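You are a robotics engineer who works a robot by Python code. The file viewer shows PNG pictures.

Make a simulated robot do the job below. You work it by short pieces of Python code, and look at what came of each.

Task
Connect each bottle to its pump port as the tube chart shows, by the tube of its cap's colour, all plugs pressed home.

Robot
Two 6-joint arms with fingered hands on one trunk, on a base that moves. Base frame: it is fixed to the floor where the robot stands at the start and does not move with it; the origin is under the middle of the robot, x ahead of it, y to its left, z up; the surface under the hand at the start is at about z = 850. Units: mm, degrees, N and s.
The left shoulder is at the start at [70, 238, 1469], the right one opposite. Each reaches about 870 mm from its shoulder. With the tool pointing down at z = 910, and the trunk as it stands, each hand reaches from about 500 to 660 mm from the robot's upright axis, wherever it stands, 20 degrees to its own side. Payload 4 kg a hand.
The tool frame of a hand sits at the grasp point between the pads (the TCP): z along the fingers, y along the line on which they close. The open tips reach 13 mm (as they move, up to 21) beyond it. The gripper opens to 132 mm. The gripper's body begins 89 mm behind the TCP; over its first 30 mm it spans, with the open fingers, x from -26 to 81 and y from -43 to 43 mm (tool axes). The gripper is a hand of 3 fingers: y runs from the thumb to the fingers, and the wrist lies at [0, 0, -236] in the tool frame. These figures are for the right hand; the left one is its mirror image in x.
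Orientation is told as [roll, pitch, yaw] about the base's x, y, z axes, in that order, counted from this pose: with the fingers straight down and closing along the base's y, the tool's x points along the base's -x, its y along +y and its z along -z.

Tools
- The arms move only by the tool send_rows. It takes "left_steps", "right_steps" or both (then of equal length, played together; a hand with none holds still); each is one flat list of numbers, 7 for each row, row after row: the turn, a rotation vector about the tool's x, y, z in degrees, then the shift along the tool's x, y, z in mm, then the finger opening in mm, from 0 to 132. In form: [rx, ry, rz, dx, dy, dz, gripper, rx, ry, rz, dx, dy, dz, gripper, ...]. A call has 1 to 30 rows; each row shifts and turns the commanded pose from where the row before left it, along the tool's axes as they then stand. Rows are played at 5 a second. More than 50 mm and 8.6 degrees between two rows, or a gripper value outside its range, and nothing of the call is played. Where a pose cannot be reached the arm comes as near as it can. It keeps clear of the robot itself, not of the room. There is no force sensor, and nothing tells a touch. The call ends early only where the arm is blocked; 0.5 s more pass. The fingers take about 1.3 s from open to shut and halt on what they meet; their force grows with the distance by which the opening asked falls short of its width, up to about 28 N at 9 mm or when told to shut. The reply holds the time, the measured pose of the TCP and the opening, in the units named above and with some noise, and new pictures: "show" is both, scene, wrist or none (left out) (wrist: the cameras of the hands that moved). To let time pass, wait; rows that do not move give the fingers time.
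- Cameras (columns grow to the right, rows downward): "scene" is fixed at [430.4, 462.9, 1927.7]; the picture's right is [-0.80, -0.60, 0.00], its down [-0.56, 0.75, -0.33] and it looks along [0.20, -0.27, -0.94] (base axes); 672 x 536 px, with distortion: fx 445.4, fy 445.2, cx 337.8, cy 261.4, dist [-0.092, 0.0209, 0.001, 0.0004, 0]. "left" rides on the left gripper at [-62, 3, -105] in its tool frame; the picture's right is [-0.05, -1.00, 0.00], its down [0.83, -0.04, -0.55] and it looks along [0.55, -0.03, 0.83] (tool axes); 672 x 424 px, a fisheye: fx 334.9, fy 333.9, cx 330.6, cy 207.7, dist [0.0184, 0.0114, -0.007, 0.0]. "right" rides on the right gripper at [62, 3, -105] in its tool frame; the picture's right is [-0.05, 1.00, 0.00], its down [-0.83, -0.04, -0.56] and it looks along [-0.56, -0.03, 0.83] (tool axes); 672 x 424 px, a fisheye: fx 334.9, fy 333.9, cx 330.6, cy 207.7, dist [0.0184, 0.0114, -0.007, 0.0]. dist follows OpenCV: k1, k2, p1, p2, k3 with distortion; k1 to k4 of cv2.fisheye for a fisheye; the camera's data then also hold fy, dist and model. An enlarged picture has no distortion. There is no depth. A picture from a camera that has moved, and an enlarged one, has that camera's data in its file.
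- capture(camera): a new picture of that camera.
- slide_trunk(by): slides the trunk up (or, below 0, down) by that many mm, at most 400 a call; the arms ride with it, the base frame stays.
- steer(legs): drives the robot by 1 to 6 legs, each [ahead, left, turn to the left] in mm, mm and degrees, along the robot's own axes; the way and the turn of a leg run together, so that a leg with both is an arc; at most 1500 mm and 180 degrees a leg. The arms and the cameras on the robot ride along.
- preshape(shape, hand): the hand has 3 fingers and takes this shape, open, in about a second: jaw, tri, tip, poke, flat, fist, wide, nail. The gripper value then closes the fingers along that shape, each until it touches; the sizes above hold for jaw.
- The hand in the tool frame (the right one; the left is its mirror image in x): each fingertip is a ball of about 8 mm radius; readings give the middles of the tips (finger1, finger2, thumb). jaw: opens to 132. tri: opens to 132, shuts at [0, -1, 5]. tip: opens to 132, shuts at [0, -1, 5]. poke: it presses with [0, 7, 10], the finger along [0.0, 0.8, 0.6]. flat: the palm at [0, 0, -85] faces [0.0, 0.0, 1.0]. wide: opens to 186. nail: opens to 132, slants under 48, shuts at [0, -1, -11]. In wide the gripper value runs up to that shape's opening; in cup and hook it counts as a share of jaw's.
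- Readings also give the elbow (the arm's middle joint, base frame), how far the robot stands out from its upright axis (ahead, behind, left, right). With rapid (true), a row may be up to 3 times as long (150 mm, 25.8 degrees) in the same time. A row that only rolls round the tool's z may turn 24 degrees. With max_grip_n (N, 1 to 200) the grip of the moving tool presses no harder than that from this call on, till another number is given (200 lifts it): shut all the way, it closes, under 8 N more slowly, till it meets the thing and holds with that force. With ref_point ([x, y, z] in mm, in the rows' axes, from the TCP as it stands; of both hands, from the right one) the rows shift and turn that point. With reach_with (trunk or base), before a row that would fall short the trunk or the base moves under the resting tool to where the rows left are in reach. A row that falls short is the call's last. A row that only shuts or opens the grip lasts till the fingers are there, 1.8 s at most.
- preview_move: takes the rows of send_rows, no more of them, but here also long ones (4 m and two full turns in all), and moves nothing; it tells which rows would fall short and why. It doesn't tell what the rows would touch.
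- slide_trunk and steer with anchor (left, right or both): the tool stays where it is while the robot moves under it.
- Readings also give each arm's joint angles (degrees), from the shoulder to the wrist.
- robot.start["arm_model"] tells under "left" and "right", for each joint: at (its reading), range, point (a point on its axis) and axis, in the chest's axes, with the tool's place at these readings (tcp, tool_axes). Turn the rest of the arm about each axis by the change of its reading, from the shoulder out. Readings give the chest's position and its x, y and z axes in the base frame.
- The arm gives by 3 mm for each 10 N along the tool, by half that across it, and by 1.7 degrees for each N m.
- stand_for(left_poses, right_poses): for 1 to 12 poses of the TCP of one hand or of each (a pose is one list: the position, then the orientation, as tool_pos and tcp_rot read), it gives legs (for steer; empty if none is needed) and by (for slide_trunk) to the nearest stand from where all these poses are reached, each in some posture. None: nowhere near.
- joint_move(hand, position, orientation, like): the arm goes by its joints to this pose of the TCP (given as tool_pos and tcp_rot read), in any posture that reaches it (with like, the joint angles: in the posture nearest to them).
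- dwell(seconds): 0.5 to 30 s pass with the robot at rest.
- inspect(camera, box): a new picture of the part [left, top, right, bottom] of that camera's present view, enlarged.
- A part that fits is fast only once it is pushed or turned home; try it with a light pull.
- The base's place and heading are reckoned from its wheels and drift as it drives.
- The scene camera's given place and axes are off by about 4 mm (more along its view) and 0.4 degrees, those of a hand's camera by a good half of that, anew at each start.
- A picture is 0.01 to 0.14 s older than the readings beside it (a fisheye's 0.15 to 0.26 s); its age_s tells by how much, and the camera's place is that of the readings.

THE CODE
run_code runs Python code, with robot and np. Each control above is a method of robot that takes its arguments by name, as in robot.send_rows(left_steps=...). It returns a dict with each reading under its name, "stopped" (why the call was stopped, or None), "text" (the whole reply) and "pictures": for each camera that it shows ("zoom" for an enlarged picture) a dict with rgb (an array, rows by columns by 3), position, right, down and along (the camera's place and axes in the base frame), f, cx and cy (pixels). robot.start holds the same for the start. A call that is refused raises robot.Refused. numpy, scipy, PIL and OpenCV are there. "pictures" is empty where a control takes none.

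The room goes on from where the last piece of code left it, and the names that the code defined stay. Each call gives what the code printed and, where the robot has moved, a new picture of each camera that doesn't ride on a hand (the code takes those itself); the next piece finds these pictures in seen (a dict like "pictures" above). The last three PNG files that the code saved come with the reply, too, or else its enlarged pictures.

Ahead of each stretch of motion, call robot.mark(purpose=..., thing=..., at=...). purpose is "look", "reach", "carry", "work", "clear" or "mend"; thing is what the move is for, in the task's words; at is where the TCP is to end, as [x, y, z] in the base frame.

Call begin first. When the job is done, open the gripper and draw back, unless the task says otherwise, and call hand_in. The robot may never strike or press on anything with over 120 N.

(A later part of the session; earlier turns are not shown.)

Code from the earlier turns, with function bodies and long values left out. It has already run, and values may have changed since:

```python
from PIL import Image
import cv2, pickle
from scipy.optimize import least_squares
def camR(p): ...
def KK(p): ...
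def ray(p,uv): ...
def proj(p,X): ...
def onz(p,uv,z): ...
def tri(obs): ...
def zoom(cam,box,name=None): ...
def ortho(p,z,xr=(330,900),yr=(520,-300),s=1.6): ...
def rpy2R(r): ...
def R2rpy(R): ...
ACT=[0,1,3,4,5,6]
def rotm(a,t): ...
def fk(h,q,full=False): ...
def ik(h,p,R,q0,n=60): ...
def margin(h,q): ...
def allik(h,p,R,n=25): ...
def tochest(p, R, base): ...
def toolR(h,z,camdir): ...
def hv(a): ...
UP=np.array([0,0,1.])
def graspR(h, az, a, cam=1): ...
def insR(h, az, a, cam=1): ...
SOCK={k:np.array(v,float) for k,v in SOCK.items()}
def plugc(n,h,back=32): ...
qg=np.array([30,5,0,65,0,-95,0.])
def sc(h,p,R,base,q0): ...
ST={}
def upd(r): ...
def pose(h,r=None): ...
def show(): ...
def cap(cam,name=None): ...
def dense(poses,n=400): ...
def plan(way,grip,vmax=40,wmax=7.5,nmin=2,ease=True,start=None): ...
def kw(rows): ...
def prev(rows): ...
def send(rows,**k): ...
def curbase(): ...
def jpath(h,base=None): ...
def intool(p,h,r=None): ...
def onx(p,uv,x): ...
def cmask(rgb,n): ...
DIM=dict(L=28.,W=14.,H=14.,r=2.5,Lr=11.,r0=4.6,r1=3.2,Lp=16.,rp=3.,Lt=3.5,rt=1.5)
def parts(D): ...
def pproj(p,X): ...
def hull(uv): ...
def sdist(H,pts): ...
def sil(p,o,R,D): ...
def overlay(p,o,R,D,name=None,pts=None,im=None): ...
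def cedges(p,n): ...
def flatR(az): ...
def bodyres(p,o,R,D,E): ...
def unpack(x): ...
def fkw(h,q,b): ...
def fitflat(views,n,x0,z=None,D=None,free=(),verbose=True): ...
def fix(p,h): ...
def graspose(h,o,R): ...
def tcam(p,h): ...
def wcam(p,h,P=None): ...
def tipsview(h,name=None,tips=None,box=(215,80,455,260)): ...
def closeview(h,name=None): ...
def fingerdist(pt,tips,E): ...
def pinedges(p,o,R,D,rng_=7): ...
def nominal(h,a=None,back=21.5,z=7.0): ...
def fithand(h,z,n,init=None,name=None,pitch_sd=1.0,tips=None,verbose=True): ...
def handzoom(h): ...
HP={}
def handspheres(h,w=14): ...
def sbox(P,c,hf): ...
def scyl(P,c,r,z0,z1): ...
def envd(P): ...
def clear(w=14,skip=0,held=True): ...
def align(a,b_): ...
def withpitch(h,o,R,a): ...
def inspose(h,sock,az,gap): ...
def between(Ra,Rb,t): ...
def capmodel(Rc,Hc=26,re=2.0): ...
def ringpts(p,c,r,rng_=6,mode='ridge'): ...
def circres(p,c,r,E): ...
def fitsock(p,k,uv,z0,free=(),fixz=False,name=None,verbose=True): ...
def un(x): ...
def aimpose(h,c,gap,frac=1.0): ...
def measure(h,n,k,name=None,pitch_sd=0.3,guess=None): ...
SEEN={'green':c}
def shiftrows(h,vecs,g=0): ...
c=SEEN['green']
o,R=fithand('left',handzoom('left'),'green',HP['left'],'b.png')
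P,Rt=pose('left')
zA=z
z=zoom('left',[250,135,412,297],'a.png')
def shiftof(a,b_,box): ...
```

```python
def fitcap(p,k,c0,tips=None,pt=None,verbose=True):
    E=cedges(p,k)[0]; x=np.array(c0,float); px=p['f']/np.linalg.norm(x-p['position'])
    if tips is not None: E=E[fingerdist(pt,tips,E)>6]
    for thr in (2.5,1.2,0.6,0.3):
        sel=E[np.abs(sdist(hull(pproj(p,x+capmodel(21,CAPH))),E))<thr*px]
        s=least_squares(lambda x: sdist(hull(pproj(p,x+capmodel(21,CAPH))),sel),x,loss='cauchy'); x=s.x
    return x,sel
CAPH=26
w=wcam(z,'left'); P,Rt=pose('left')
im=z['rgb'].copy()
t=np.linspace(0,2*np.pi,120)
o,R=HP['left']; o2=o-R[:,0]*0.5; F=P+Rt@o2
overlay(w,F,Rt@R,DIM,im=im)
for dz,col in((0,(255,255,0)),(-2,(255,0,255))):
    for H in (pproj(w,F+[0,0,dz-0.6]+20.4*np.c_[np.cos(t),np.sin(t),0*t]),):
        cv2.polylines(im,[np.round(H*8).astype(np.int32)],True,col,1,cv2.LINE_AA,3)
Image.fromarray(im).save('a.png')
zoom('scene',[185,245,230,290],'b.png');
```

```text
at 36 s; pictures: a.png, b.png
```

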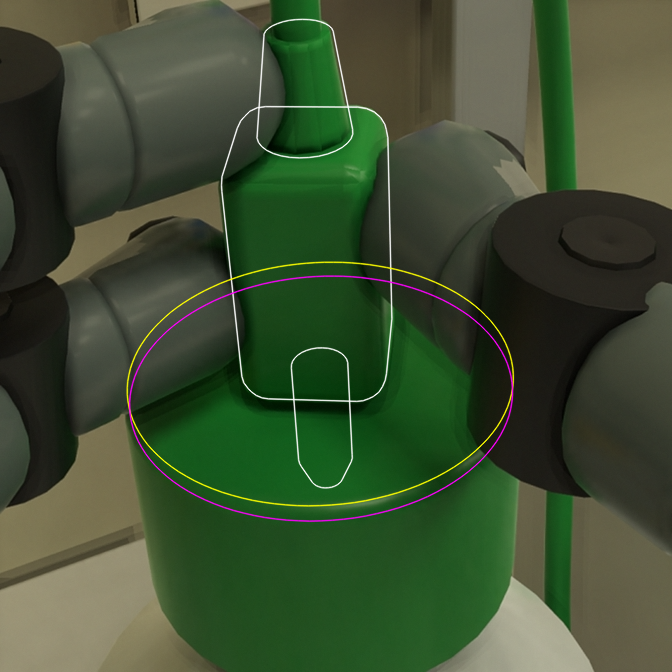

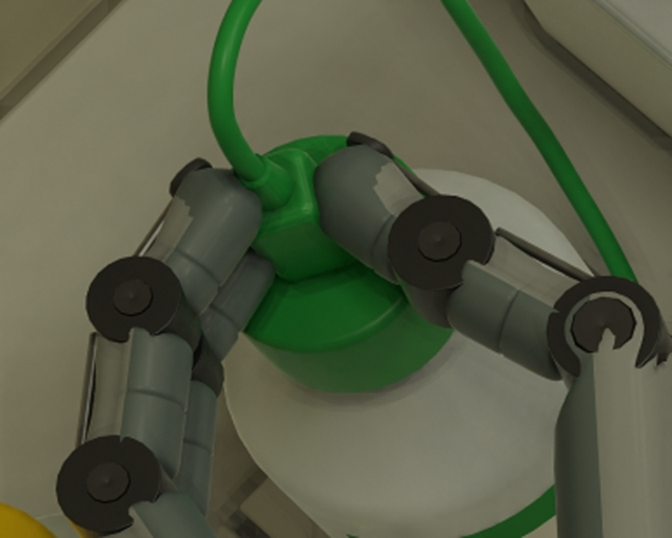

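```python
zA=z
r=send({'left':shiftrows('left',[[-0.5,0.1,5],[-0.3,0.1,5]])}); show()
z=zoom('left',[250,135,412,297],'a.png')
print('cap',shiftof(zA,z,(140,470,520,600)),'plug',shiftof(zA,z,(250,90,400,200)))
```

```text
left [840.4, 386.7, 1037.1] [61.1, -84.3, -90.6] w 8.9 q [14.5, -4.0, 0.0, 72.5, 86.0, -28.3, -6.4] [[-11.7, 11.3, 3.5], [12.1, 12.1, 6.0], [0.5, -12.1, 4.9]]
right [841.0, 261.3, 1003.3] [-2.0, 85.7, -146.0] w 0.0 q [19.3, -7.4, 0.0, 60.2, 91.3, -32.7, -12.5] [[12.7, 1.9, 3.7], [-12.8, 3.7, 3.3], [0.1, -5.1, 2.6]]
t 37.0 base [138.0, 296.2, 0.2] chest [145.0, 295.4, 1397.5]
cap (-2, 0, 0.96) plug (1, 6, 0.95)
at 37 s; pictures: scene, a.png
```

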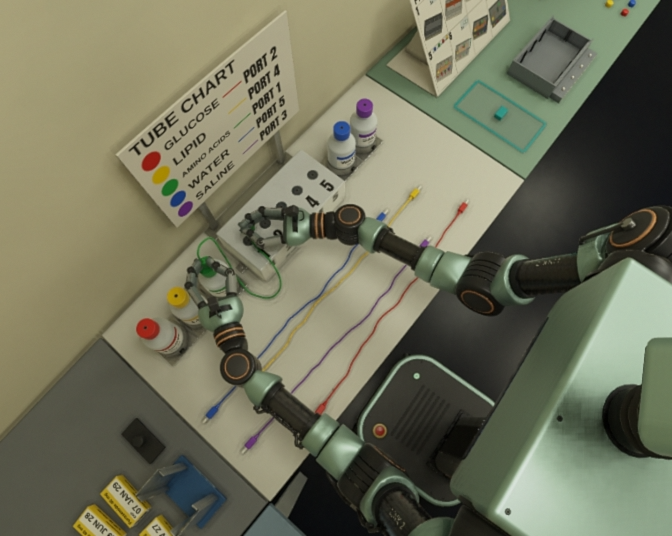

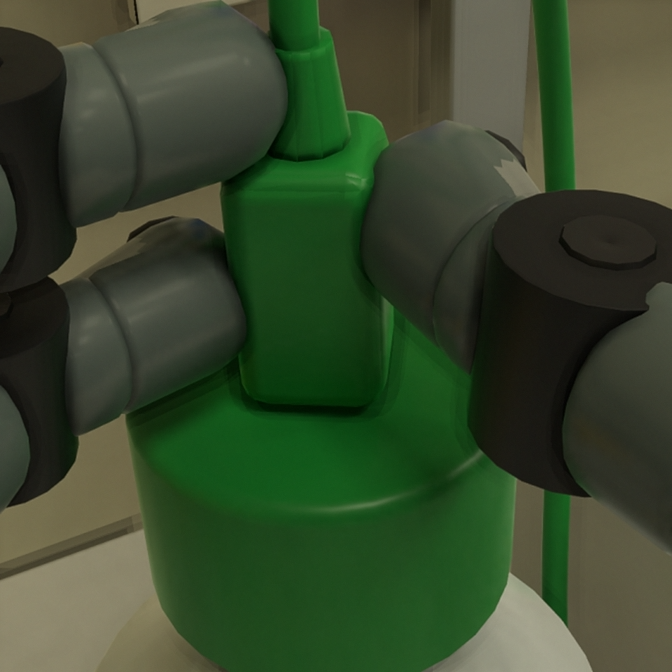

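```python
r=send({'left':shiftrows('left',[[0,0,2.5]])}); show()
z=zoom('left',[250,135,412,297],'a.png')
print('cap',shiftof(zA,z,(140,470,520,600)),'plug',shiftof(zA,z,(250,90,400,200)))
zd=zoom('right',[290,190,490,390],'b.png')
zsd=zoom('scene',[225,200,305,280],'c.png')
```

```text
left [840.8, 386.8, 1037.6] [59.9, -84.2, -89.6] w 8.9 q [14.4, -4.1, 0.0, 72.9, 85.2, -28.3, -5.6] [[-11.7, 11.3, 3.5], [12.1, 12.1, 6.0], [0.5, -12.1, 4.9]]
right [841.4, 261.5, 1003.0] [-2.1, 85.8, -146.0] w 0.0 q [19.2, -7.4, 0.0, 60.3, 91.2, -32.7, -12.4] [[12.7, 1.9, 3.7], [-12.8, 3.7, 3.3], [0.1, -5.1, 2.6]]
t 37.5 base [138.0, 296.2, 0.3] chest [145.8, 294.7, 1399.0]
cap (-1, 0, 0.95) plug (0, 9, 0.92)
at 38 s; pictures: scene, a.png, b.png, c.png
```

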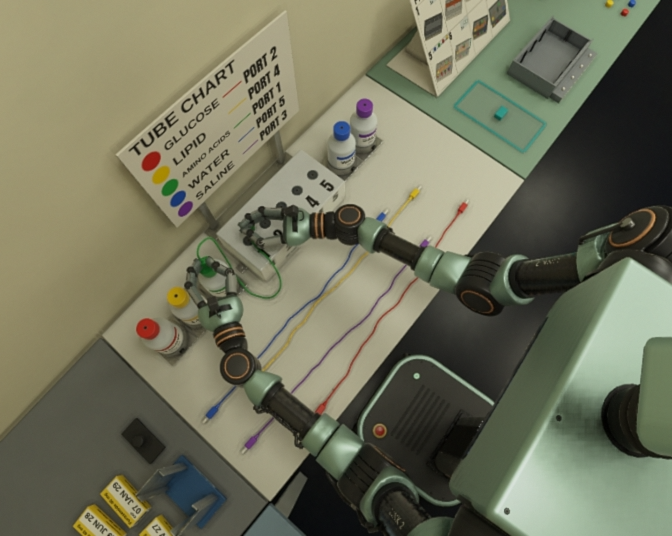

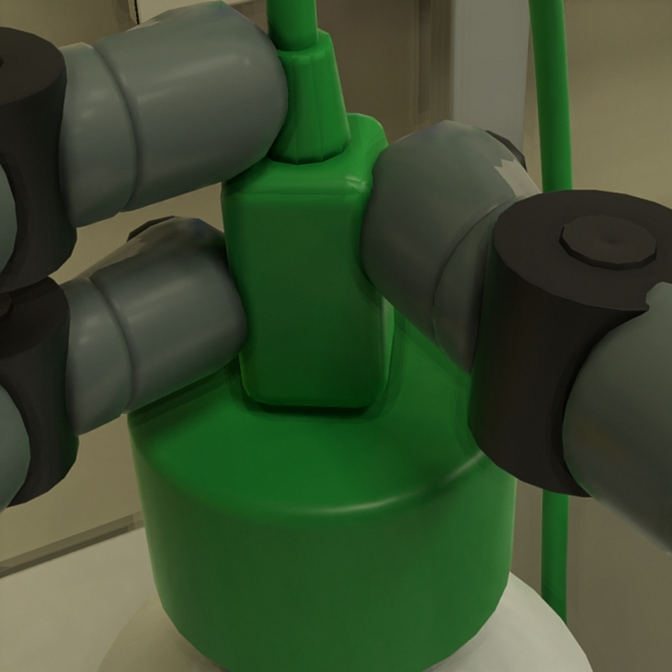

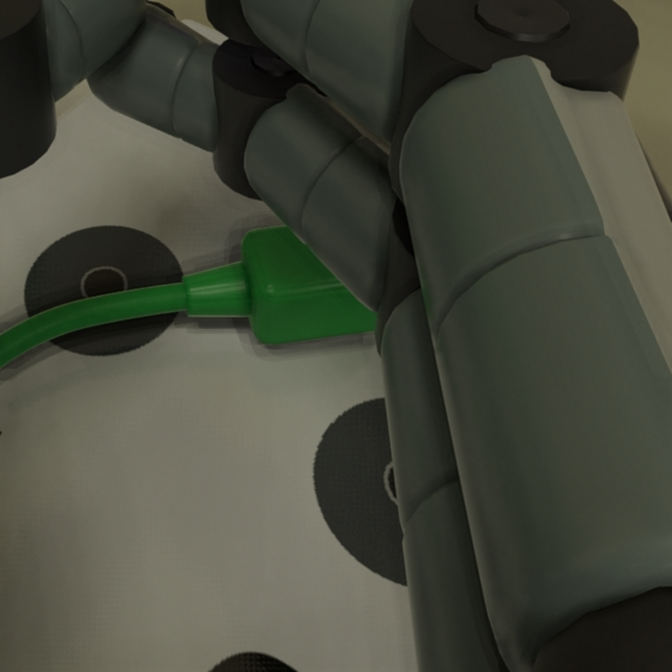

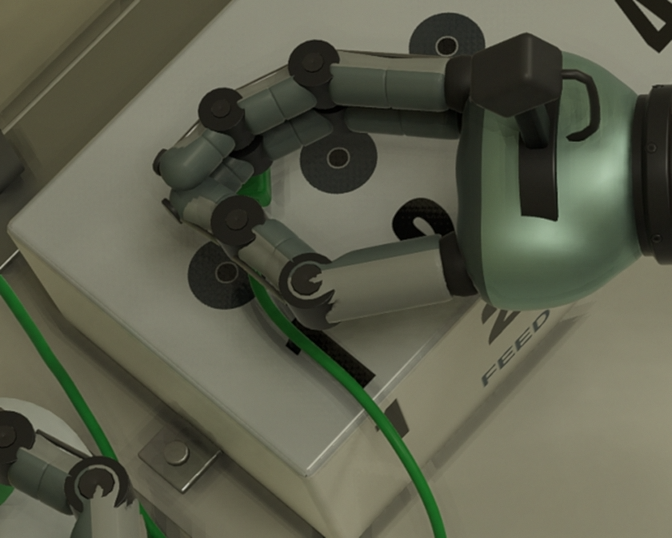

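```python
w=wcam(zd,'right'); a1=onz(w,(187,296),947.5); a2=onz(w,(250,289),947.5); print(a1,a2,np.degrees(np.arctan2(*(a2-a1)[[1,0]])))
d=(a2-a1)/np.linalg.norm(a2-a1); az0=np.degrees(np.arctan2(d[1],d[0]))
o,Rp,D,sel=fitflat([w],'green',np.r_[(a2+28*d)[:2],947.5,az0],z=947.5); overlay(w,o,Rp,D,'a.png',sel[0])
azd=np.degrees(np.arctan2(Rp[1,0],Rp[0,0])); pd_=o-Rp[:,0]*21.5+[0,0,6]; Rd=graspR('right',azd,4,-1); print(pd_,azd)
qn=np.array(ST['right_joint angles'])
for cz in (1400,1340,1280):
  for bx,by,hd in [(138,296,0),(200,296,0),(230,296,0),(230,340,0),(230,380,0),(260,340,0),(200,340,10),(200,380,10)]:
    bb=(bx,by,hd,cz); m1,q1=sc('right',pd_,Rd,bb,qg); m2,q2=sc('right',pd_+[0,0,50],Rd,bb,qg); m3,q3=sc('right',SOCK[1]+[-5,-4,22],insR('right',36+hd,4,-1),bb,qn)
    print(bb,round(m1),round(m2),round(m3),q1[ACT].round(),q3[ACT].round())
```

```text
[842.82 252.56 947.5 ] [849.6  244.81 947.5 ] -48.80870378818248
green front [868.4 224.8 947.5] az -47.27 rms 0.75 [107] {}
[853.81 240.59 953.5 ] -47.26532529601573
(138, 296, 0, 1400) -50 -50 16 [ 57. -16.  28. -12. -83. -25.] [ 24.  -7.  44. 110. -35. -34.]
(200, 296, 0, 1400) -50 4 15 [ 64. -18.  11. -12. -74. -24.] [  9.  -8.  64.  98. -34. -22.]
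(230, 296, 0, 1400) 3 2 14 [ 46. -20.  43. -17. -89. -28.] [  3.  -9.  72.  95. -34. -20.]
(230, 340, 0, 1400) 7 6 20 [ 42. -16.  51. -15. -92. -33.] [  3.  -3.  73.  99. -36. -18.]
(230, 380, 0, 1400) 11 10 25 [ 41. -12.  55. -13. -94. -36.] [  3.   2.  73. 104. -37. -17.]
(260, 340, 0, 1400) 5 4 20 [ 35. -18.  63. -18. -97. -35.] [ -2.  -3.  79.  98. -36. -17.]
(200, 340, 10, 1400) 18 11 34 [ 40.  -5.  57.  -7. -96. -31.] [  5.  11.  69. 113. -41. -19.]
(200, 380, 10, 1400) 18 10 39 [ 38.  -0.  61.  -4. -97. -33.] [  5.  16.  68. 118. -43. -20.]
(138, 296, 0, 1340) -50 -50 15 [ 75. -16.   2.  -8. -76. -23.] [ 19.  -8.  63.  87. -32.  -8.]
(200, 296, 0, 1340) 4 3 13 [ 56. -19.  37. -14. -92. -27.] [  6. -10.  80.  79. -34.  -1.]
(230, 296, 0, 1340) 1 0 12 [ 46. -22.  53. -19. -99. -30.] [  1. -11.  86.  77. -35.   0.]
(230, 340, 0, 1340) 6 5 19 [  44.  -17.   59.  -16. -102.  -34.] [  0.  -4.  87.  82. -36.   2.]
(230, 380, 0, 1340) 10 4 25 [  42.  -13.   63.  -14. -104.  -37.] [  0.   2.  87.  89. -36.   2.]
(260, 340, 0, 1340) 3 2 19 [  37.  -20.   70.  -20. -106.  -37.] [ -5.  -4.  93.  82. -36.   2.]
(200, 340, 10, 1340) 10 3 36 [  42.   -5.   65.   -8. -105.  -32.] [  2.  13.  84. 101. -37.  -1.]
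(200, 380, 10, 1340) 8 1 42 [  40.   -0.   68.   -4. -107.  -34.] [  1.  19.  83. 109. -38.  -4.]
(138, 296, 0, 1280) -50 -50 14 [ 81. -16.   2.  -6. -81. -24.] [ 17.  -9.  76.  68. -35.  13.]
(200, 296, 0, 1280) 3 2 12 [  57.  -20.   45.  -15. -102.  -29.] [  5. -11.  91.  63. -38.  16.]
(230, 296, 0, 1280) 0 -50 10 [  49.  -23.   59.  -19. -108.  -32.] [ -0. -13.  97.  62. -39.  17.]
(230, 340, 0, 1280) 5 -50 18 [  47.  -18.   65.  -17. -110.  -36.] [ -0.  -5.  98.  68. -39.  19.]
(230, 380, 0, 1280) 3 -50 26 [  46.  -14.   68.  -14. -112.  -38.] [  0.   3.  99.  75. -38.  20.]
(260, 340, 0, 1280) 1 -50 18 [  41.  -21.   75.  -21. -114.  -38.] [ -5.  -5. 104.  67. -39.  19.]
(200, 340, 10, 1280) 1 -50 38 [  46.   -5.   70.   -8. -114.  -32.] [  1.  15.  95.  90. -36.  17.]
(200, 380, 10, 1280) 0 -50 45 [  44.   -0.   73.   -4. -115.  -34.] [ -0.  22.  94. 100. -35.  13.]
at 38 s; pictures: a.png
```

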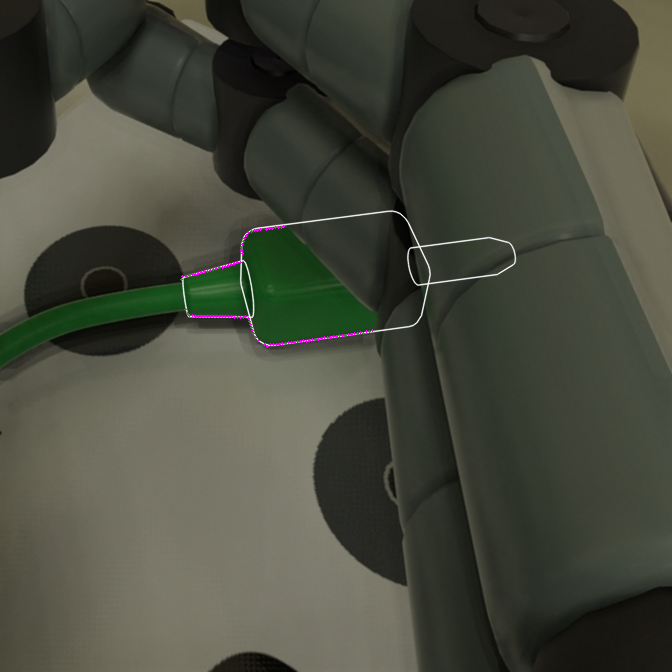

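```python
def gp(n,h,dz=0):
    p,az=plugc(n,h,37.5); return np.r_[p[:2],864+dz],graspR(h,az,4,-1)
best=[]
for bx in (150,170,190):
  for by in (280,320,360):
    for hd in (8,12,16):
        bb=(bx,by,hd,1398); m=[sc('right',pd_,Rd,bb,qg)[0],sc('right',pd_+[0,0,55],Rd,bb,qg)[0],sc('right',SOCK[1]+[-5,-4,22],insR('right',36,4,-1),bb,qn)[0]]
        for h in('left','right'): m+=[sc(h,*gp('blue',h,dz),bb,qg)[0] for dz in(0,60)]
        best.append((round(min(m)),bb,np.round(m)))
for x_ in sorted(best,key=lambda t:-t[0])[:8]: print(x_)
```

```text
(14, (170, 320, 12, 1398), array([20., 15., 29., 16., 14., 22., 15.]))
(13, (170, 280, 16, 1398), array([20., 13., 28., 16., 15., 22., 15.]))
(12, (170, 360, 8, 1398), array([16., 17., 30., 15., 12., 23., 15.]))
(11, (150, 280, 16, 1398), array([11., 18., 29., 16., 15., 21., 14.]))
(11, (190, 320, 12, 1398), array([19., 11., 29., 16., 12., 23., 16.]))
(11, (190, 360, 8, 1398), array([19., 13., 30., 15., 11., 23., 16.]))
(10, (150, 320, 16, 1398), array([19., 15., 34., 12., 10., 26., 20.]))
(10, (150, 360, 12, 1398), array([14., 17., 34., 11., 10., 26., 19.]))
at 38 s; pictures: none, as the robot has not moved
```

```python
def carryby(T,b0,b1):
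    Rz=flatR(b1[2]-b0[2]); return Rz@(T[0]-[b0[0],b0[1],0])+[b1[0],b1[1],0],Rz@T[1]
NB=(170,320,12); cb=curbase()
Tl=carryby(gp('blue','left',75),NB,cb); Tr=carryby((pd_-Rd[:,2]*55,Rd),NB,cb); print(Tl[0],Tr[0])
(pl_,Rl_),(pr_,Rr_)=pose('left'),pose('right')
DONE=['green']
way={'left':[(pl_-Rl_[:,2]*55+[0,0,6],Rl_),(np.array([715,450,1030.]),between(Rl_,Tl[1],.5)),Tl],
     'right':[(pr_-Rr_[:,2]*25+[0,-10,12],between(Rr_,Tr[1],.08)),(np.array([790,150,1035.]),between(Rr_,Tr[1],.55)),Tr]}
rows=plan(way,{'left':36,'right':34},vmax=35,wmax=8); 
rows={'left':np.vstack([shiftrows('left',[[0,0,-2]],18),[0,0,0,0,0,0,36],rows['left']]),'right':np.vstack([[0,0,0,0,0,0,15],[0,0,0,0,0,0,34],rows['right']])}
prev(rows); clear(36,held=False,skip=2); print(np.c_[jpath('left'),jpath('right')][::2])
```

```text
[687.07 490.5  939.  ] [ 789.52   83.06 1008.37]
24 rows: every row is in reach
left fingertips at the last pose, as now bent (base frame): [[696.0, 477.0, 934.0], [704.0, 500.0, 934.0], [676.0, 494.0, 935.0]]
right fingertips at the last pose, as now bent (base frame): [[783.0, 96.0, 1004.0], [796.0, 76.0, 1006.0], [783.0, 82.0, 1006.0]]
left {'green': (26, 2), 'yellow': (22, 2), 'plug green': (32, 2)}
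right {}
hands apart 57
[[  15.   -4.   71.   87.  -29.   -7.    0.   20.   -7.   58.   93.  -32.  -14.    0.]
 [   9.   -2.   80.   84.  -30.   -1.    0.   17.   -5.   67.   79.  -37.   -1.    0.]
 [   1.    3.   93.   77.  -32.    9.    0.   16.    0.   77.   65.  -48.   11.    0.]
 [  -2.    8.  101.   67.  -39.   20.    0.   18.    4.   82.   58.  -59.   15.    0.]
 [   0.   11.  105.   57.  -52.   26.    0.   22.    6.   82.   52.  -70.   14.    0.]
 [   6.   11.  105.   48.  -68.   26.    0.   27.    6.   80.   46.  -80.   10.    0.]
 [  13.    7.  102.   38.  -83.   21.    0.   32.    5.   76.   38.  -88.    4.    0.]
 [  18.    3.   98.   27.  -94.   13.    0.   37.    4.   71.   30.  -94.   -3.    0.]
 [  21.   -1.   93.   17. -100.    5.    0.   41.    2.   67.   20.  -98.  -10.    0.]
 [  23.   -4.   88.    6. -103.   -2.    0.   44.   -0.   62.   10. -100.  -18.    0.]
 [  24.   -7.   83.   -5. -104.  -10.    0.   46.   -3.   57.   -1. -101.  -25.    0.]
 [  25.   -9.   79.  -12. -103.  -14.    0.   47.   -4.   55.   -6. -100.  -29.    0.]]
at 38 s; pictures: scene
```

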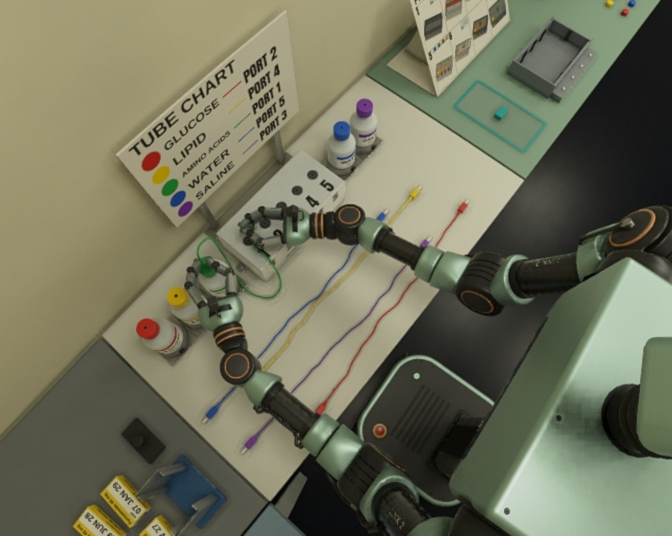

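```python
robot.mark(purpose='clear',thing='green plug in the amino acids bottle',at=list(Tl[0].round()))
r=send(rows); show()
def leg(nb):
    cb=curbase(); d=flatR(-cb[2])@np.array([nb[0]-cb[0],nb[1]-cb[1],0]); return [round(d[0],1),round(d[1],1),round(nb[2]-cb[2],1)]
zoom('scene',[170,200,300,330],'a.png')
robot.mark(purpose='mend',thing='dropped green plug on the pump',at=list(pd_.round()))
print(leg(NB)); r=upd(robot.steer(legs=[leg(NB)])); show()
cap('right','b.png'); cap('left','c.png');
```

```text
left [687.9, 490.4, 938.2] [0.3, 4.3, -104.1] w 36.8 q [24.3, -8.7, 0.0, 80.9, -12.4, -103.8, -13.7] [[-11.9, 25.5, 5.5], [11.3, 25.6, 5.2], [0.4, -27.0, 3.8]]
right [787.3, 83.7, 1008.5] [-0.1, -3.8, -59.0] w 34.2 q [46.7, -4.4, 0.0, 56.8, -6.7, -101.7, -29.1] [[12.2, 24.8, 5.1], [-12.2, 25.2, 6.0], [-0.4, -25.8, 4.0]]
t 44.0 base [138.0, 296.2, 0.3] chest [143.9, 295.6, 1397.0]
[np.float64(32.1), np.float64(23.6), 11.7]
left [667.0, 624.8, 939.0] [0.3, 4.2, -92.3] w 36.8 q [24.2, -8.7, 0.0, 81.0, -12.4, -103.9, -13.7] [[-11.9, 25.5, 5.5], [11.3, 25.6, 5.2], [0.4, -27.0, 3.8]]
right [845.6, 248.7, 1007.3] [-0.2, -4.3, -47.3] w 34.2 q [46.4, -4.6, 0.0, 57.4, -7.2, -101.8, -29.1] [[12.2, 24.8, 5.1], [-12.2, 25.2, 6.0], [-0.4, -25.8, 4.0]]
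t 45.8 base [168.9, 324.6, 11.9] chest [173.9, 323.8, 1398.3]
at 46 s; pictures: scene, a.png, b.png, c.png
```

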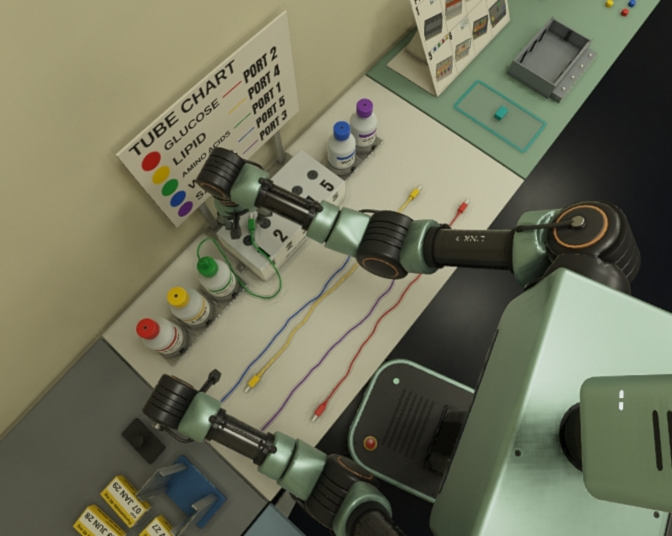

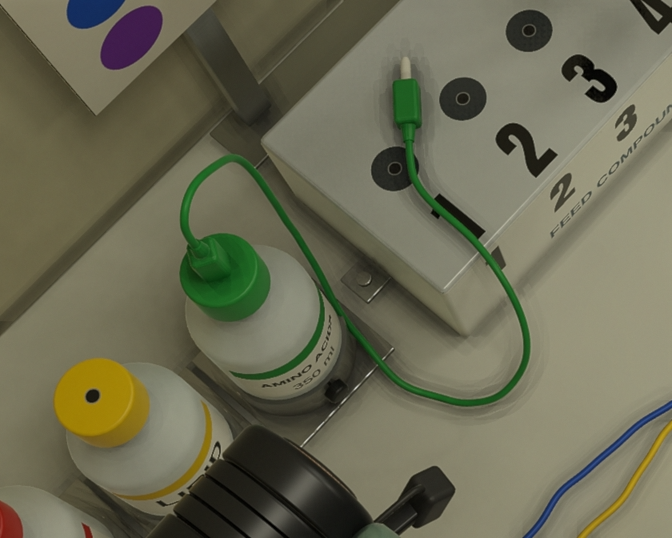

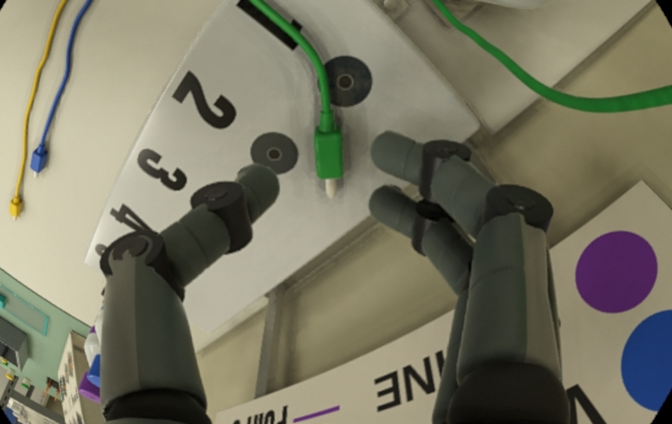

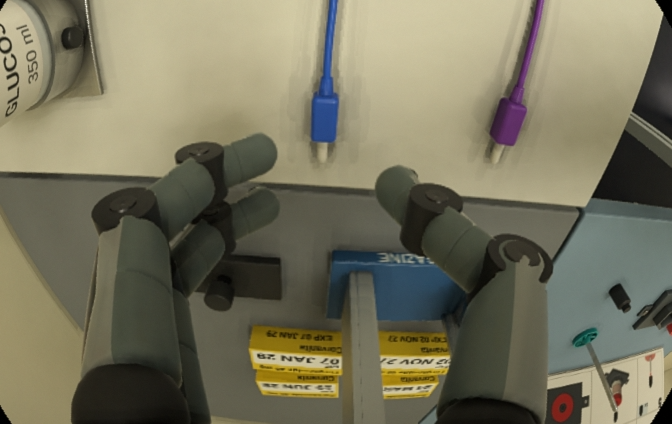

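```python
def seeplug(h,n,guess,az,name=None,z=None):
    p0,_=cap(h); w0=wcam(p0,h); u=proj(w0,np.array(guess)-hv(az)*12); dist=np.linalg.norm(guess-w0['position']); s=max(56,int(335*26/dist))
    zz=zoom(h,[u[0]-s,u[1]-s,u[0]+s,u[1]+s]); w=wcam(zz,h)
    # coarse start from the colour blob
    m=cmask(zz['rgb'],n); k=int(w['f']/dist*10)|1; mo=cv2.morphologyEx(m,cv2.MORPH_OPEN,cv2.getStructuringElement(cv2.MORPH_ELLIPSE,(k,k)))
    nl,lab,st,cen=cv2.connectedComponentsWithStats(mo); g=np.array(guess,float)
    if nl>1:
        i=1+np.argmin(np.linalg.norm(cen[1:]-336,axis=1)); g=onz(w,cen[i],guess[2])+hv(az)*14
    o,R,D,sel=fitflat([w],n,np.r_[g,az],z=z); P,Rt=pose(h); print('  in tool',Rt.T@(o-P),(Rt.T@R[:,0]).round(3))
    if name: overlay(w,o,R,D,name,sel[0])
    return o,R
def azof(R): return np.degrees(np.arctan2(R[1,0],R[0,0]))
o,Rp=seeplug('right','green',np.array([868,225,947.5]),-47,'a.png')
zp=zoom('right',[240,45,385,190]); w=wcam(zp,'right')
c1=fitsock(w,1,pproj(w,SOCK[1][None])[0],940,name='b.png')
A_=4; BACK=21.3; ZTCP=953.0
Gr=graspose('right',o,Rp); print(Gr[0])
```

```text
green front [867.49 225.18 945.68] az -47.63 rms 0.71 [329] {}
  in tool [-27.42   0.36  63.85] [-1.   -0.01  0.07]
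1 [841.89 268.66 943.77] {} rms 1.85 14 3
[853.29 241.49 953.  ]
at 46 s; pictures: a.png, b.png
```

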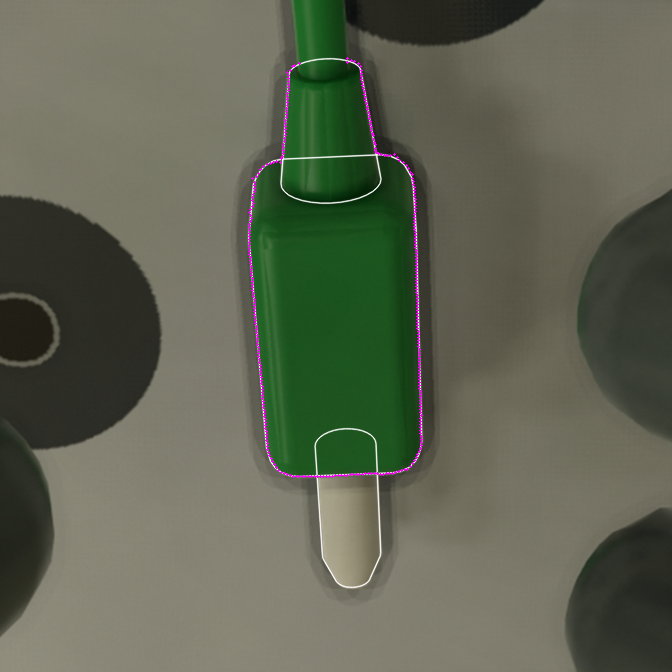

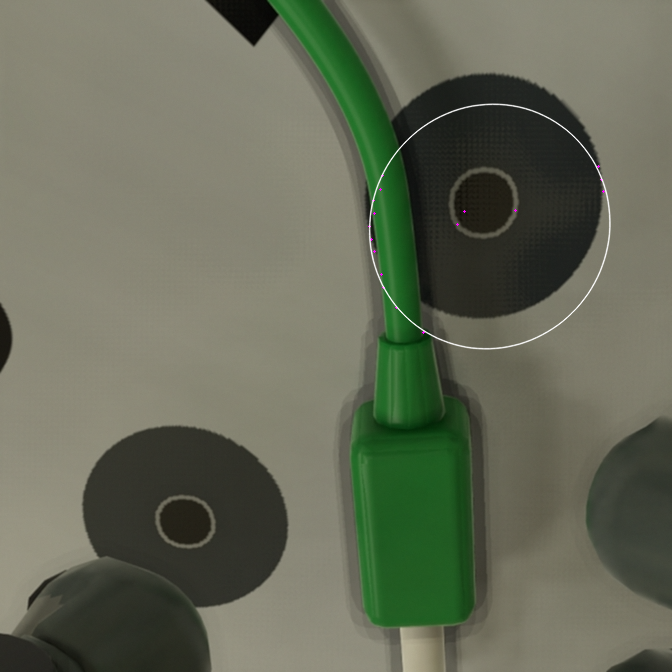

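```python
def findring(p,c,rad=14,res=0.2):
    g=np.arange(-rad-7,rad+7,res); X,Y=np.meshgrid(g,g); uv=pproj(p,c+np.c_[X.ravel(),Y.ravel(),0*X.ravel()]).astype(np.float32)
    V=cv2.remap(p['rgb'].astype(np.float32).min(2),uv[:,0].reshape(X.shape),uv[:,1].reshape(X.shape),cv2.INTER_LINEAR,borderMode=cv2.BORDER_REPLICATE)
    V=cv2.GaussianBlur(V,(0,0),1.0); t=np.linspace(0,2*np.pi,24,endpoint=False)
    sh=lambda r,a: np.roll(V,(-int(round(r*np.sin(a)/res)),-int(round(r*np.cos(a)/res))),(0,1))
    Sx=sum(np.clip(sh(3.95,a)-np.maximum(sh(2.9,a),sh(5.0,a)),0,20) for a in t); Sx[np.hypot(X,Y)>rad]=0
    i=np.unravel_index(Sx.argmax(),Sx.shape); return c+[X[i],Y[i],0]
for k in (1,2):
    g=findring(w,SOCK[k]); SEEN[k]=fitsock(w,k,pproj(w,g[None])[0],940)
robot.mark(purpose='reach',thing='dropped green plug on the pump',at=list(Gr[0].round()))
r=send(plan({'right':[Gr]},{'right':(34,28)},vmax=18)); show()
def nearview(h,n,az,name=None):
    P,Rt=pose(h); z=zoom(h,[258,120,402,264]); w=wcam(z,h); g=P+hv(az)*21.5-UP*7
    o,R,D,sel=fitflat([w],n,np.r_[g,az]); print('  in tool',Rt.T@(o-P),(Rt.T@R[:,0]).round(3))
    if name: overlay(w,o,R,D,name,sel[0])
    return o,R
o,Rp=nearview('right','green',-47.6,'a.png')
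```

```text
1 [840.02 269.96 939.64] {} rms 0.69 53 60
2 [836.52 212.17 939.93] {} rms 0.6 49 60
left [666.8, 624.4, 939.0] [0.3, 4.2, -92.3] w 36.8 q [24.3, -8.7, 0.0, 80.9, -12.4, -103.9, -13.6] [[-11.9, 25.5, 5.5], [11.3, 25.6, 5.2], [0.4, -27.0, 3.8]]
right [853.0, 240.2, 954.6] [0.1, -4.1, -47.7] w 27.7 q [47.1, -3.2, 0.0, 46.6, -5.8, -91.6, -28.4] [[12.3, 22.7, 5.3], [-11.9, 22.6, 5.4], [0.4, -23.4, 4.4]]
t 47.3 base [168.9, 324.5, 11.9] chest [173.7, 324.9, 1399.1]
green front [867.93 224.59 945.8 ] az -47.62 rms 0.76 [338] {}
  in tool [-20.91   0.52  10.33] [-1.    0.    0.07]
at 47 s; pictures: scene, a.png
```

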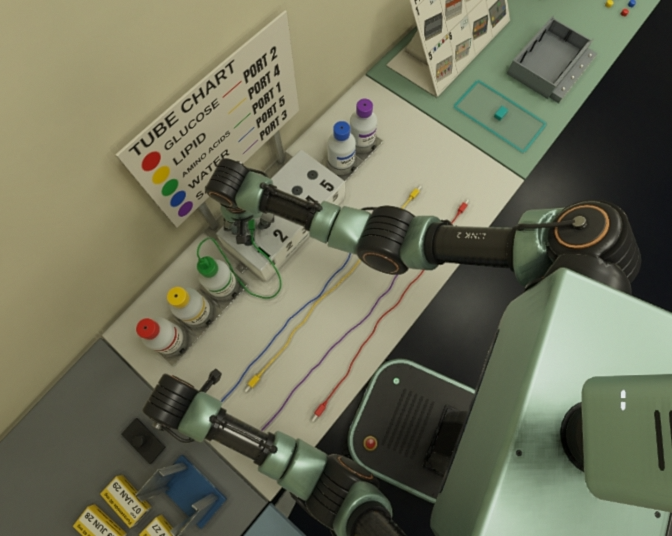

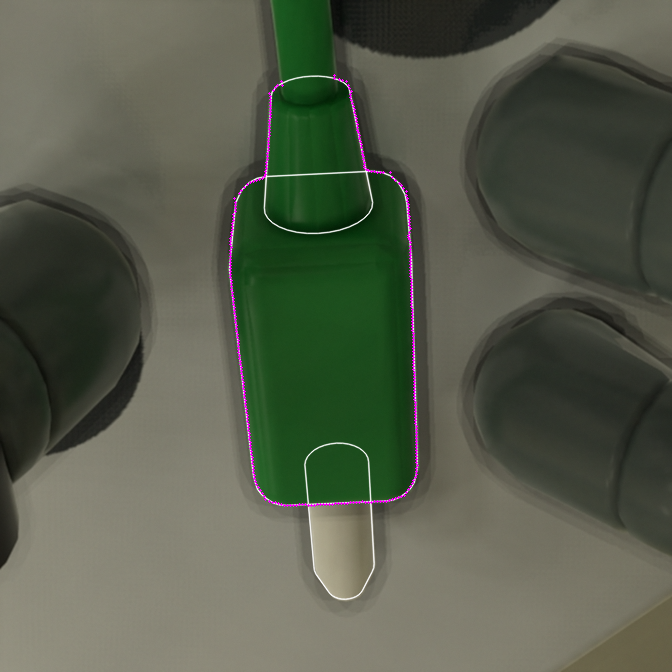

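```python
rows={'right':np.array([[0,0,0,0,0.6,1.5,22],[0,0,0,0,0,0,0]],float)}
r=send(rows,max_grip_n=6); show()
HP['right']=fithand('right',handzoom('right'),'green',nominal('right',4,21.3,8),'a.png',pitch_sd=0.3)
```

```text
left [667.0, 624.7, 938.9] [0.3, 4.2, -92.3] w 36.8 q [24.3, -8.7, 0.0, 80.8, -12.4, -103.8, -13.6] [[-11.9, 25.5, 5.5], [11.3, 25.6, 5.2], [0.4, -27.0, 3.8]]
right [854.1, 241.7, 952.4] [0.1, -4.3, -47.9] w 19.1 q [47.4, -3.2, 0.0, 45.7, -5.7, -90.9, -28.3] [[12.3, 16.0, 3.9], [-11.9, 14.6, 3.9], [0.1, -14.0, 1.7]]
t 48.6 base [168.9, 324.5, 11.9] chest [173.9, 325.2, 1399.0]
right front [-20.51   0.57   8.75] axis [-1.   -0.01  0.06] tip [-36.63   0.39   9.77] d(roll,pitch,yaw) [-0.81 -0.39 -0.63] rms 1.02 303 82
at 49 s; pictures: scene, a.png
```

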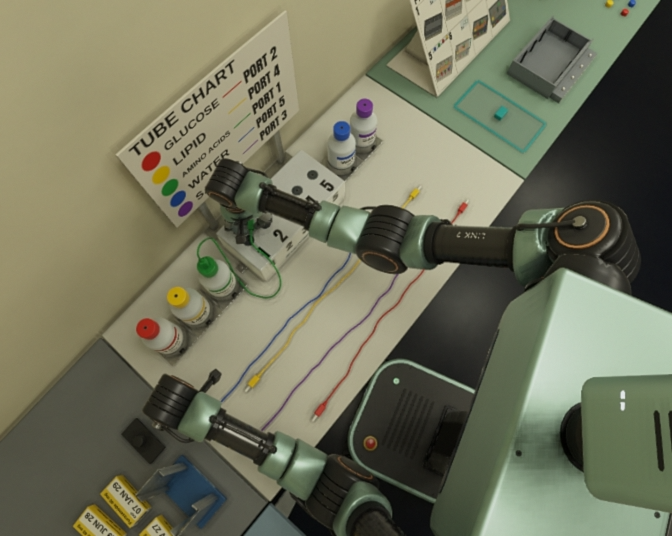

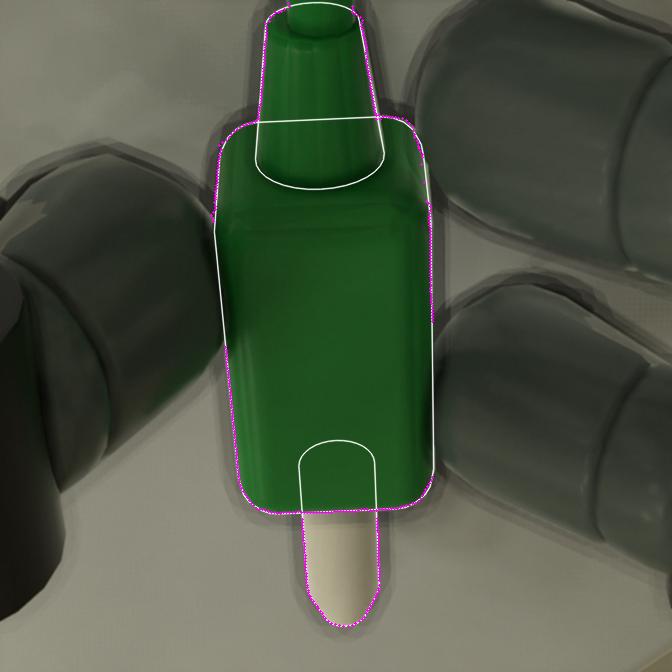

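```python
rows={'right':np.array([[0,0,0,0.5,0,-2.0,0],[0,0,0,0,0,0,0],[0,0,0,0,0,0,0]],float)}
r=send(rows,max_grip_n=7); show()
HP['right']=fithand('right',handzoom('right'),'green',nominal('right',4,21.3,8),'a.png',pitch_sd=0.3)
```

```text
left [667.1, 624.4, 938.9] [0.3, 4.2, -92.3] w 36.8 q [24.3, -8.7, 0.0, 80.9, -12.4, -103.9, -13.6] [[-11.9, 25.5, 5.5], [11.3, 25.6, 5.2], [0.4, -27.0, 3.8]]
right [853.4, 241.7, 954.5] [0.1, -4.0, -47.9] w 15.5 q [47.3, -3.3, 0.0, 46.1, -5.9, -91.4, -28.3] [[12.2, 14.4, 4.5], [-11.9, 14.6, 3.9], [-0.5, -13.8, 2.8]]
t 49.7 base [168.9, 324.5, 11.9] chest [174.2, 324.9, 1399.0]
right front [-20.67  -0.56   8.91] axis [-1.   -0.06  0.05] tip [-36.77  -1.51   9.71] d(roll,pitch,yaw) [-1.58 -1.14 -3.36] rms 1.13 283 84
at 50 s; pictures: scene, a.png
```

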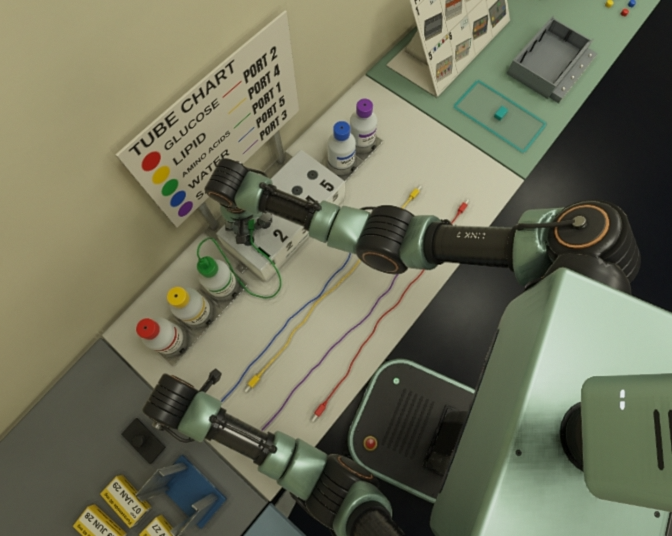

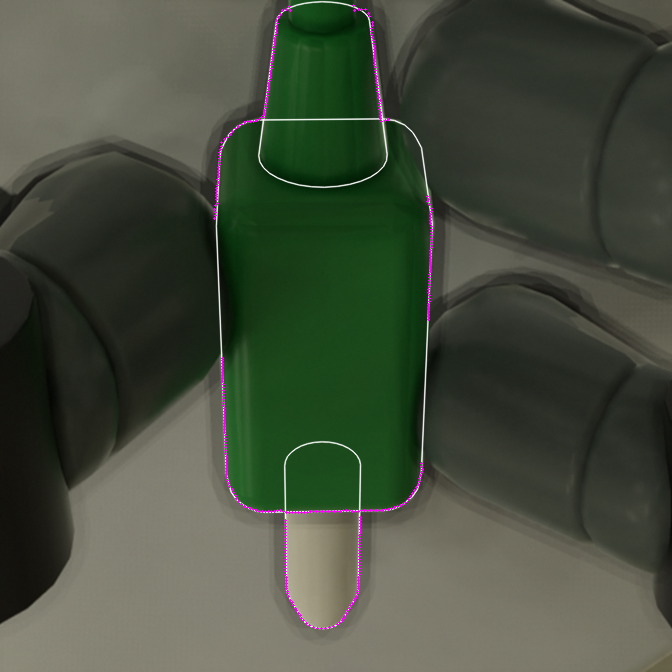

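```python
def inspose(h,sock,az,gap,lean=0):
    o,Rp=HP[h]; R=insR(h,az,5,-1); u=-UP*np.cos(np.radians(lean))-hv(az)*np.sin(np.radians(lean)); R=align(R@Rp[:,0],u)@R
    return np.array(sock)+UP*gap-R@(o+Rp[:,0]*DIM['Lp']),R
pr_,Rr_=pose('right'); Er=inspose('right',SEEN[1],36,15,1.0); print(Er[0],np.degrees(np.arcsin(-Er[1][2,2])))
way={'right':[(pr_+[-3,0,35],between(Rr_,Er[1],.1)),(np.array([835,250,1008.]),between(Rr_,Er[1],.6)),Er]}
rows=plan(way,{'right':0},vmax=30,wmax=7.5); prev(rows); clear(skip=2); print(jpath('right')[::2])
```

```text
[833.78 266.27 992.  ] 3.8501037251057886
19 rows: every row is in reach
right fingertips at the last pose, as now bent (base frame): [[847.0, 257.0, 1005.0], [846.0, 255.0, 981.0], [828.0, 279.0, 991.0]]
right {'pump': (15, 19)}
[[ 47.  -3.  45.  -6. -91. -28.   0.]
 [ 44.  -1.  55.   2. -95. -25.   0.]
 [ 40.   4.  67.  15. -98. -16.   0.]
 [ 34.   8.  75.  29. -94.  -6.   0.]
 [ 27.  13.  81.  41. -85.   3.   0.]
 [ 20.  16.  84.  51. -73.   9.   0.]
 [ 14.  16.  85.  60. -59.  11.   0.]
 [  8.  15.  85.  69. -46.  10.   0.]
 [  4.  12.  83.  82. -34.   3.   0.]
 [  3.   8.  80. 101. -27. -11.   0.]]
at 50 s; pictures: scene
```

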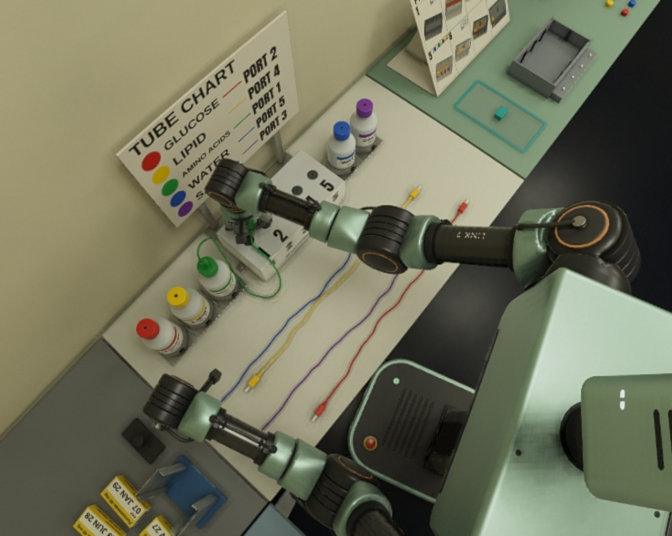

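```python
def measure(h,n,k,name=None,pitch_sd=0.3,find=True):
    z=zoom(h,[245,135,417,307]); zp=handzoom(h); P,Rt=pose(h); w=wcam(z,h)
    HP[h]=o,R=fithand(h,zp,n,HP[h],pitch_sd=pitch_sd,verbose=False)
    g=SEEN.get(k,SOCK[k])
    if find: g=findring(w,g)
    c=fitsock(w,k,pproj(w,g[None])[0],g[2],name=name); SEEN[k]=c
    tip=P+Rt@(o+R[:,0]*DIM['Lp']); print(h,'tip-hole',tip-c,'axis',(Rt@R[:,0]).round(3),'front in tool',o,R[:,0].round(3),'hand dip',np.degrees(np.arcsin(-Rt[2,2])).round(1))
    if name: overlay(w,P+Rt@o,Rt@R,DIM,name,im=np.array(Image.open(name)))
    return c
Er=inspose('right',SEEN[1],33,15,1.0)
way={'right':[(pr_+[-3,0,35],between(Rr_,Er[1],.1)),(np.array([835,250,1008.]),between(Rr_,Er[1],.6)),Er]}
rows=plan(way,{'right':0},vmax=30,wmax=7.5)
robot.mark(purpose='carry',thing='green tube plug to port 1',at=list(Er[0].round()))
r=send(rows,max_grip_n=8); show()
c=measure('right','green',1,'a.png'); zoom('scene',[190,190,310,310],'b.png');
```

```text
left [666.3, 623.8, 939.3] [0.3, 4.2, -92.3] w 36.8 q [24.4, -8.7, 0.0, 80.6, -12.3, -103.8, -13.6] [[-11.9, 25.5, 5.5], [11.3, 25.6, 5.2], [0.4, -27.0, 3.8]]
right [833.9, 265.8, 992.2] [41.1, 84.6, -105.6] w 14.6 q [1.5, 5.8, 0.0, 81.0, 103.7, -22.4, -13.7] [[12.2, 13.9, 4.0], [-12.1, 14.1, 5.1], [0.7, -13.2, 3.2]]
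t 54.0 base [168.9, 324.5, 11.9] chest [172.7, 323.7, 1398.7]
1 [840.56 271.   940.59] {} rms 0.84 57 60
right tip-hole [-0.99 -1.94 14.43] axis [-0.04 -0.01 -1.  ] front in tool [-20.48  -0.68   8.61] [-1.   -0.07  0.03] hand dip 4.1
at 54 s; pictures: scene, a.png, b.png
```

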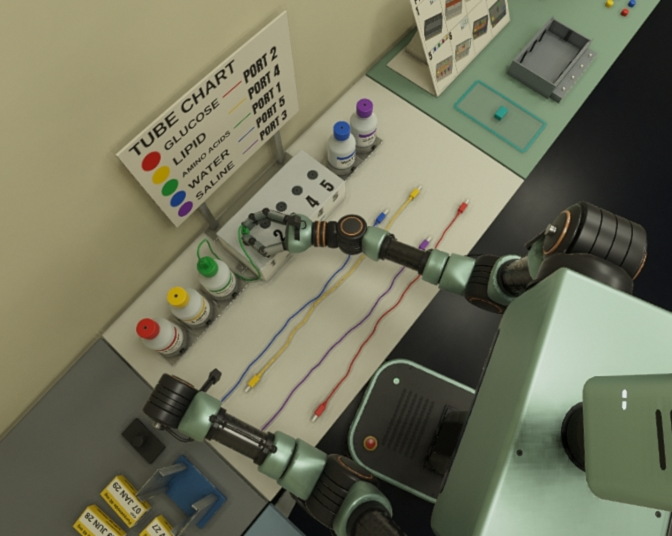

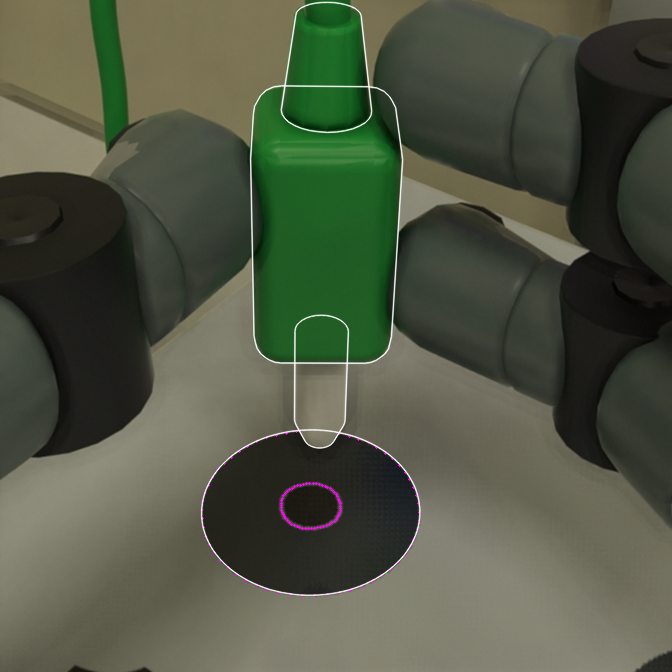

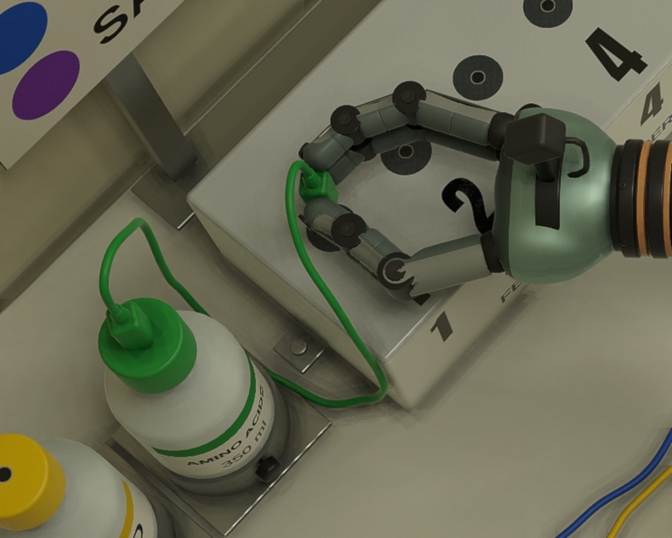

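```python
T=aimpose('right',c,2.5,0.3)
r=send(plan({'right':[T]},{'right':0},vmax=8)); show()
c=measure('right','green',1,'a.png',find=False)
```

```text
left [666.3, 623.9, 939.3] [0.3, 4.2, -92.3] w 36.8 q [24.4, -8.7, 0.0, 80.6, -12.3, -103.8, -13.6] [[-11.9, 25.5, 5.5], [11.3, 25.6, 5.2], [0.4, -27.0, 3.8]]
right [835.2, 267.9, 980.6] [44.4, 85.1, -102.5] w 14.6 q [2.3, 5.3, 0.0, 77.7, 110.2, -23.2, -21.1] [[12.2, 13.9, 4.0], [-12.1, 14.1, 5.1], [0.7, -13.2, 3.2]]
t 54.7 base [168.9, 324.5, 11.9] chest [172.8, 323.8, 1398.7]
1 [841.93 271.29 937.95] {} rms 0.87 55 52
right tip-hole [-0.74  0.22  5.46] axis [-0.03 -0.   -1.  ] front in tool [-20.55  -0.71   8.72] [-1.   -0.08  0.03] hand dip 3.5
at 55 s; pictures: scene, a.png
```

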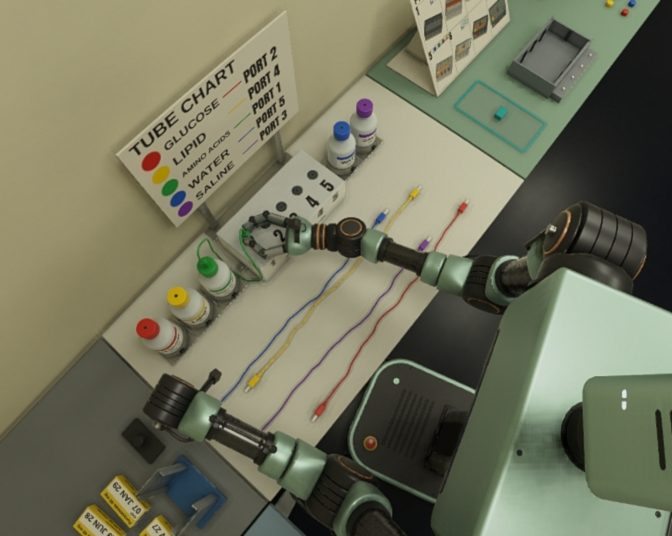

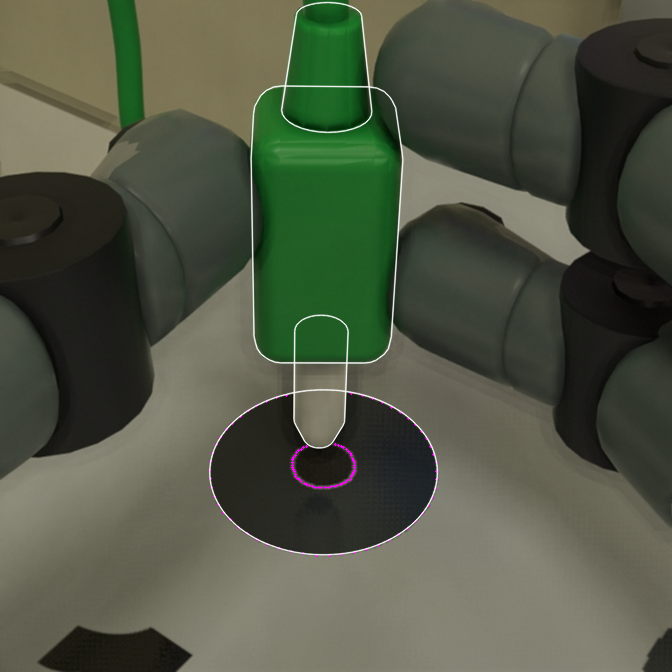

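```python
c=measure('right','green',1,'a.png',find=False)
```

```text
1 [841.93 271.29 937.95] {} rms 0.87 55 52
right tip-hole [-0.75  0.21  5.46] axis [-0.03 -0.   -1.  ] front in tool [-20.55  -0.71   8.72] [-1.   -0.08  0.03] hand dip 3.5
at 55 s; pictures: a.png
```

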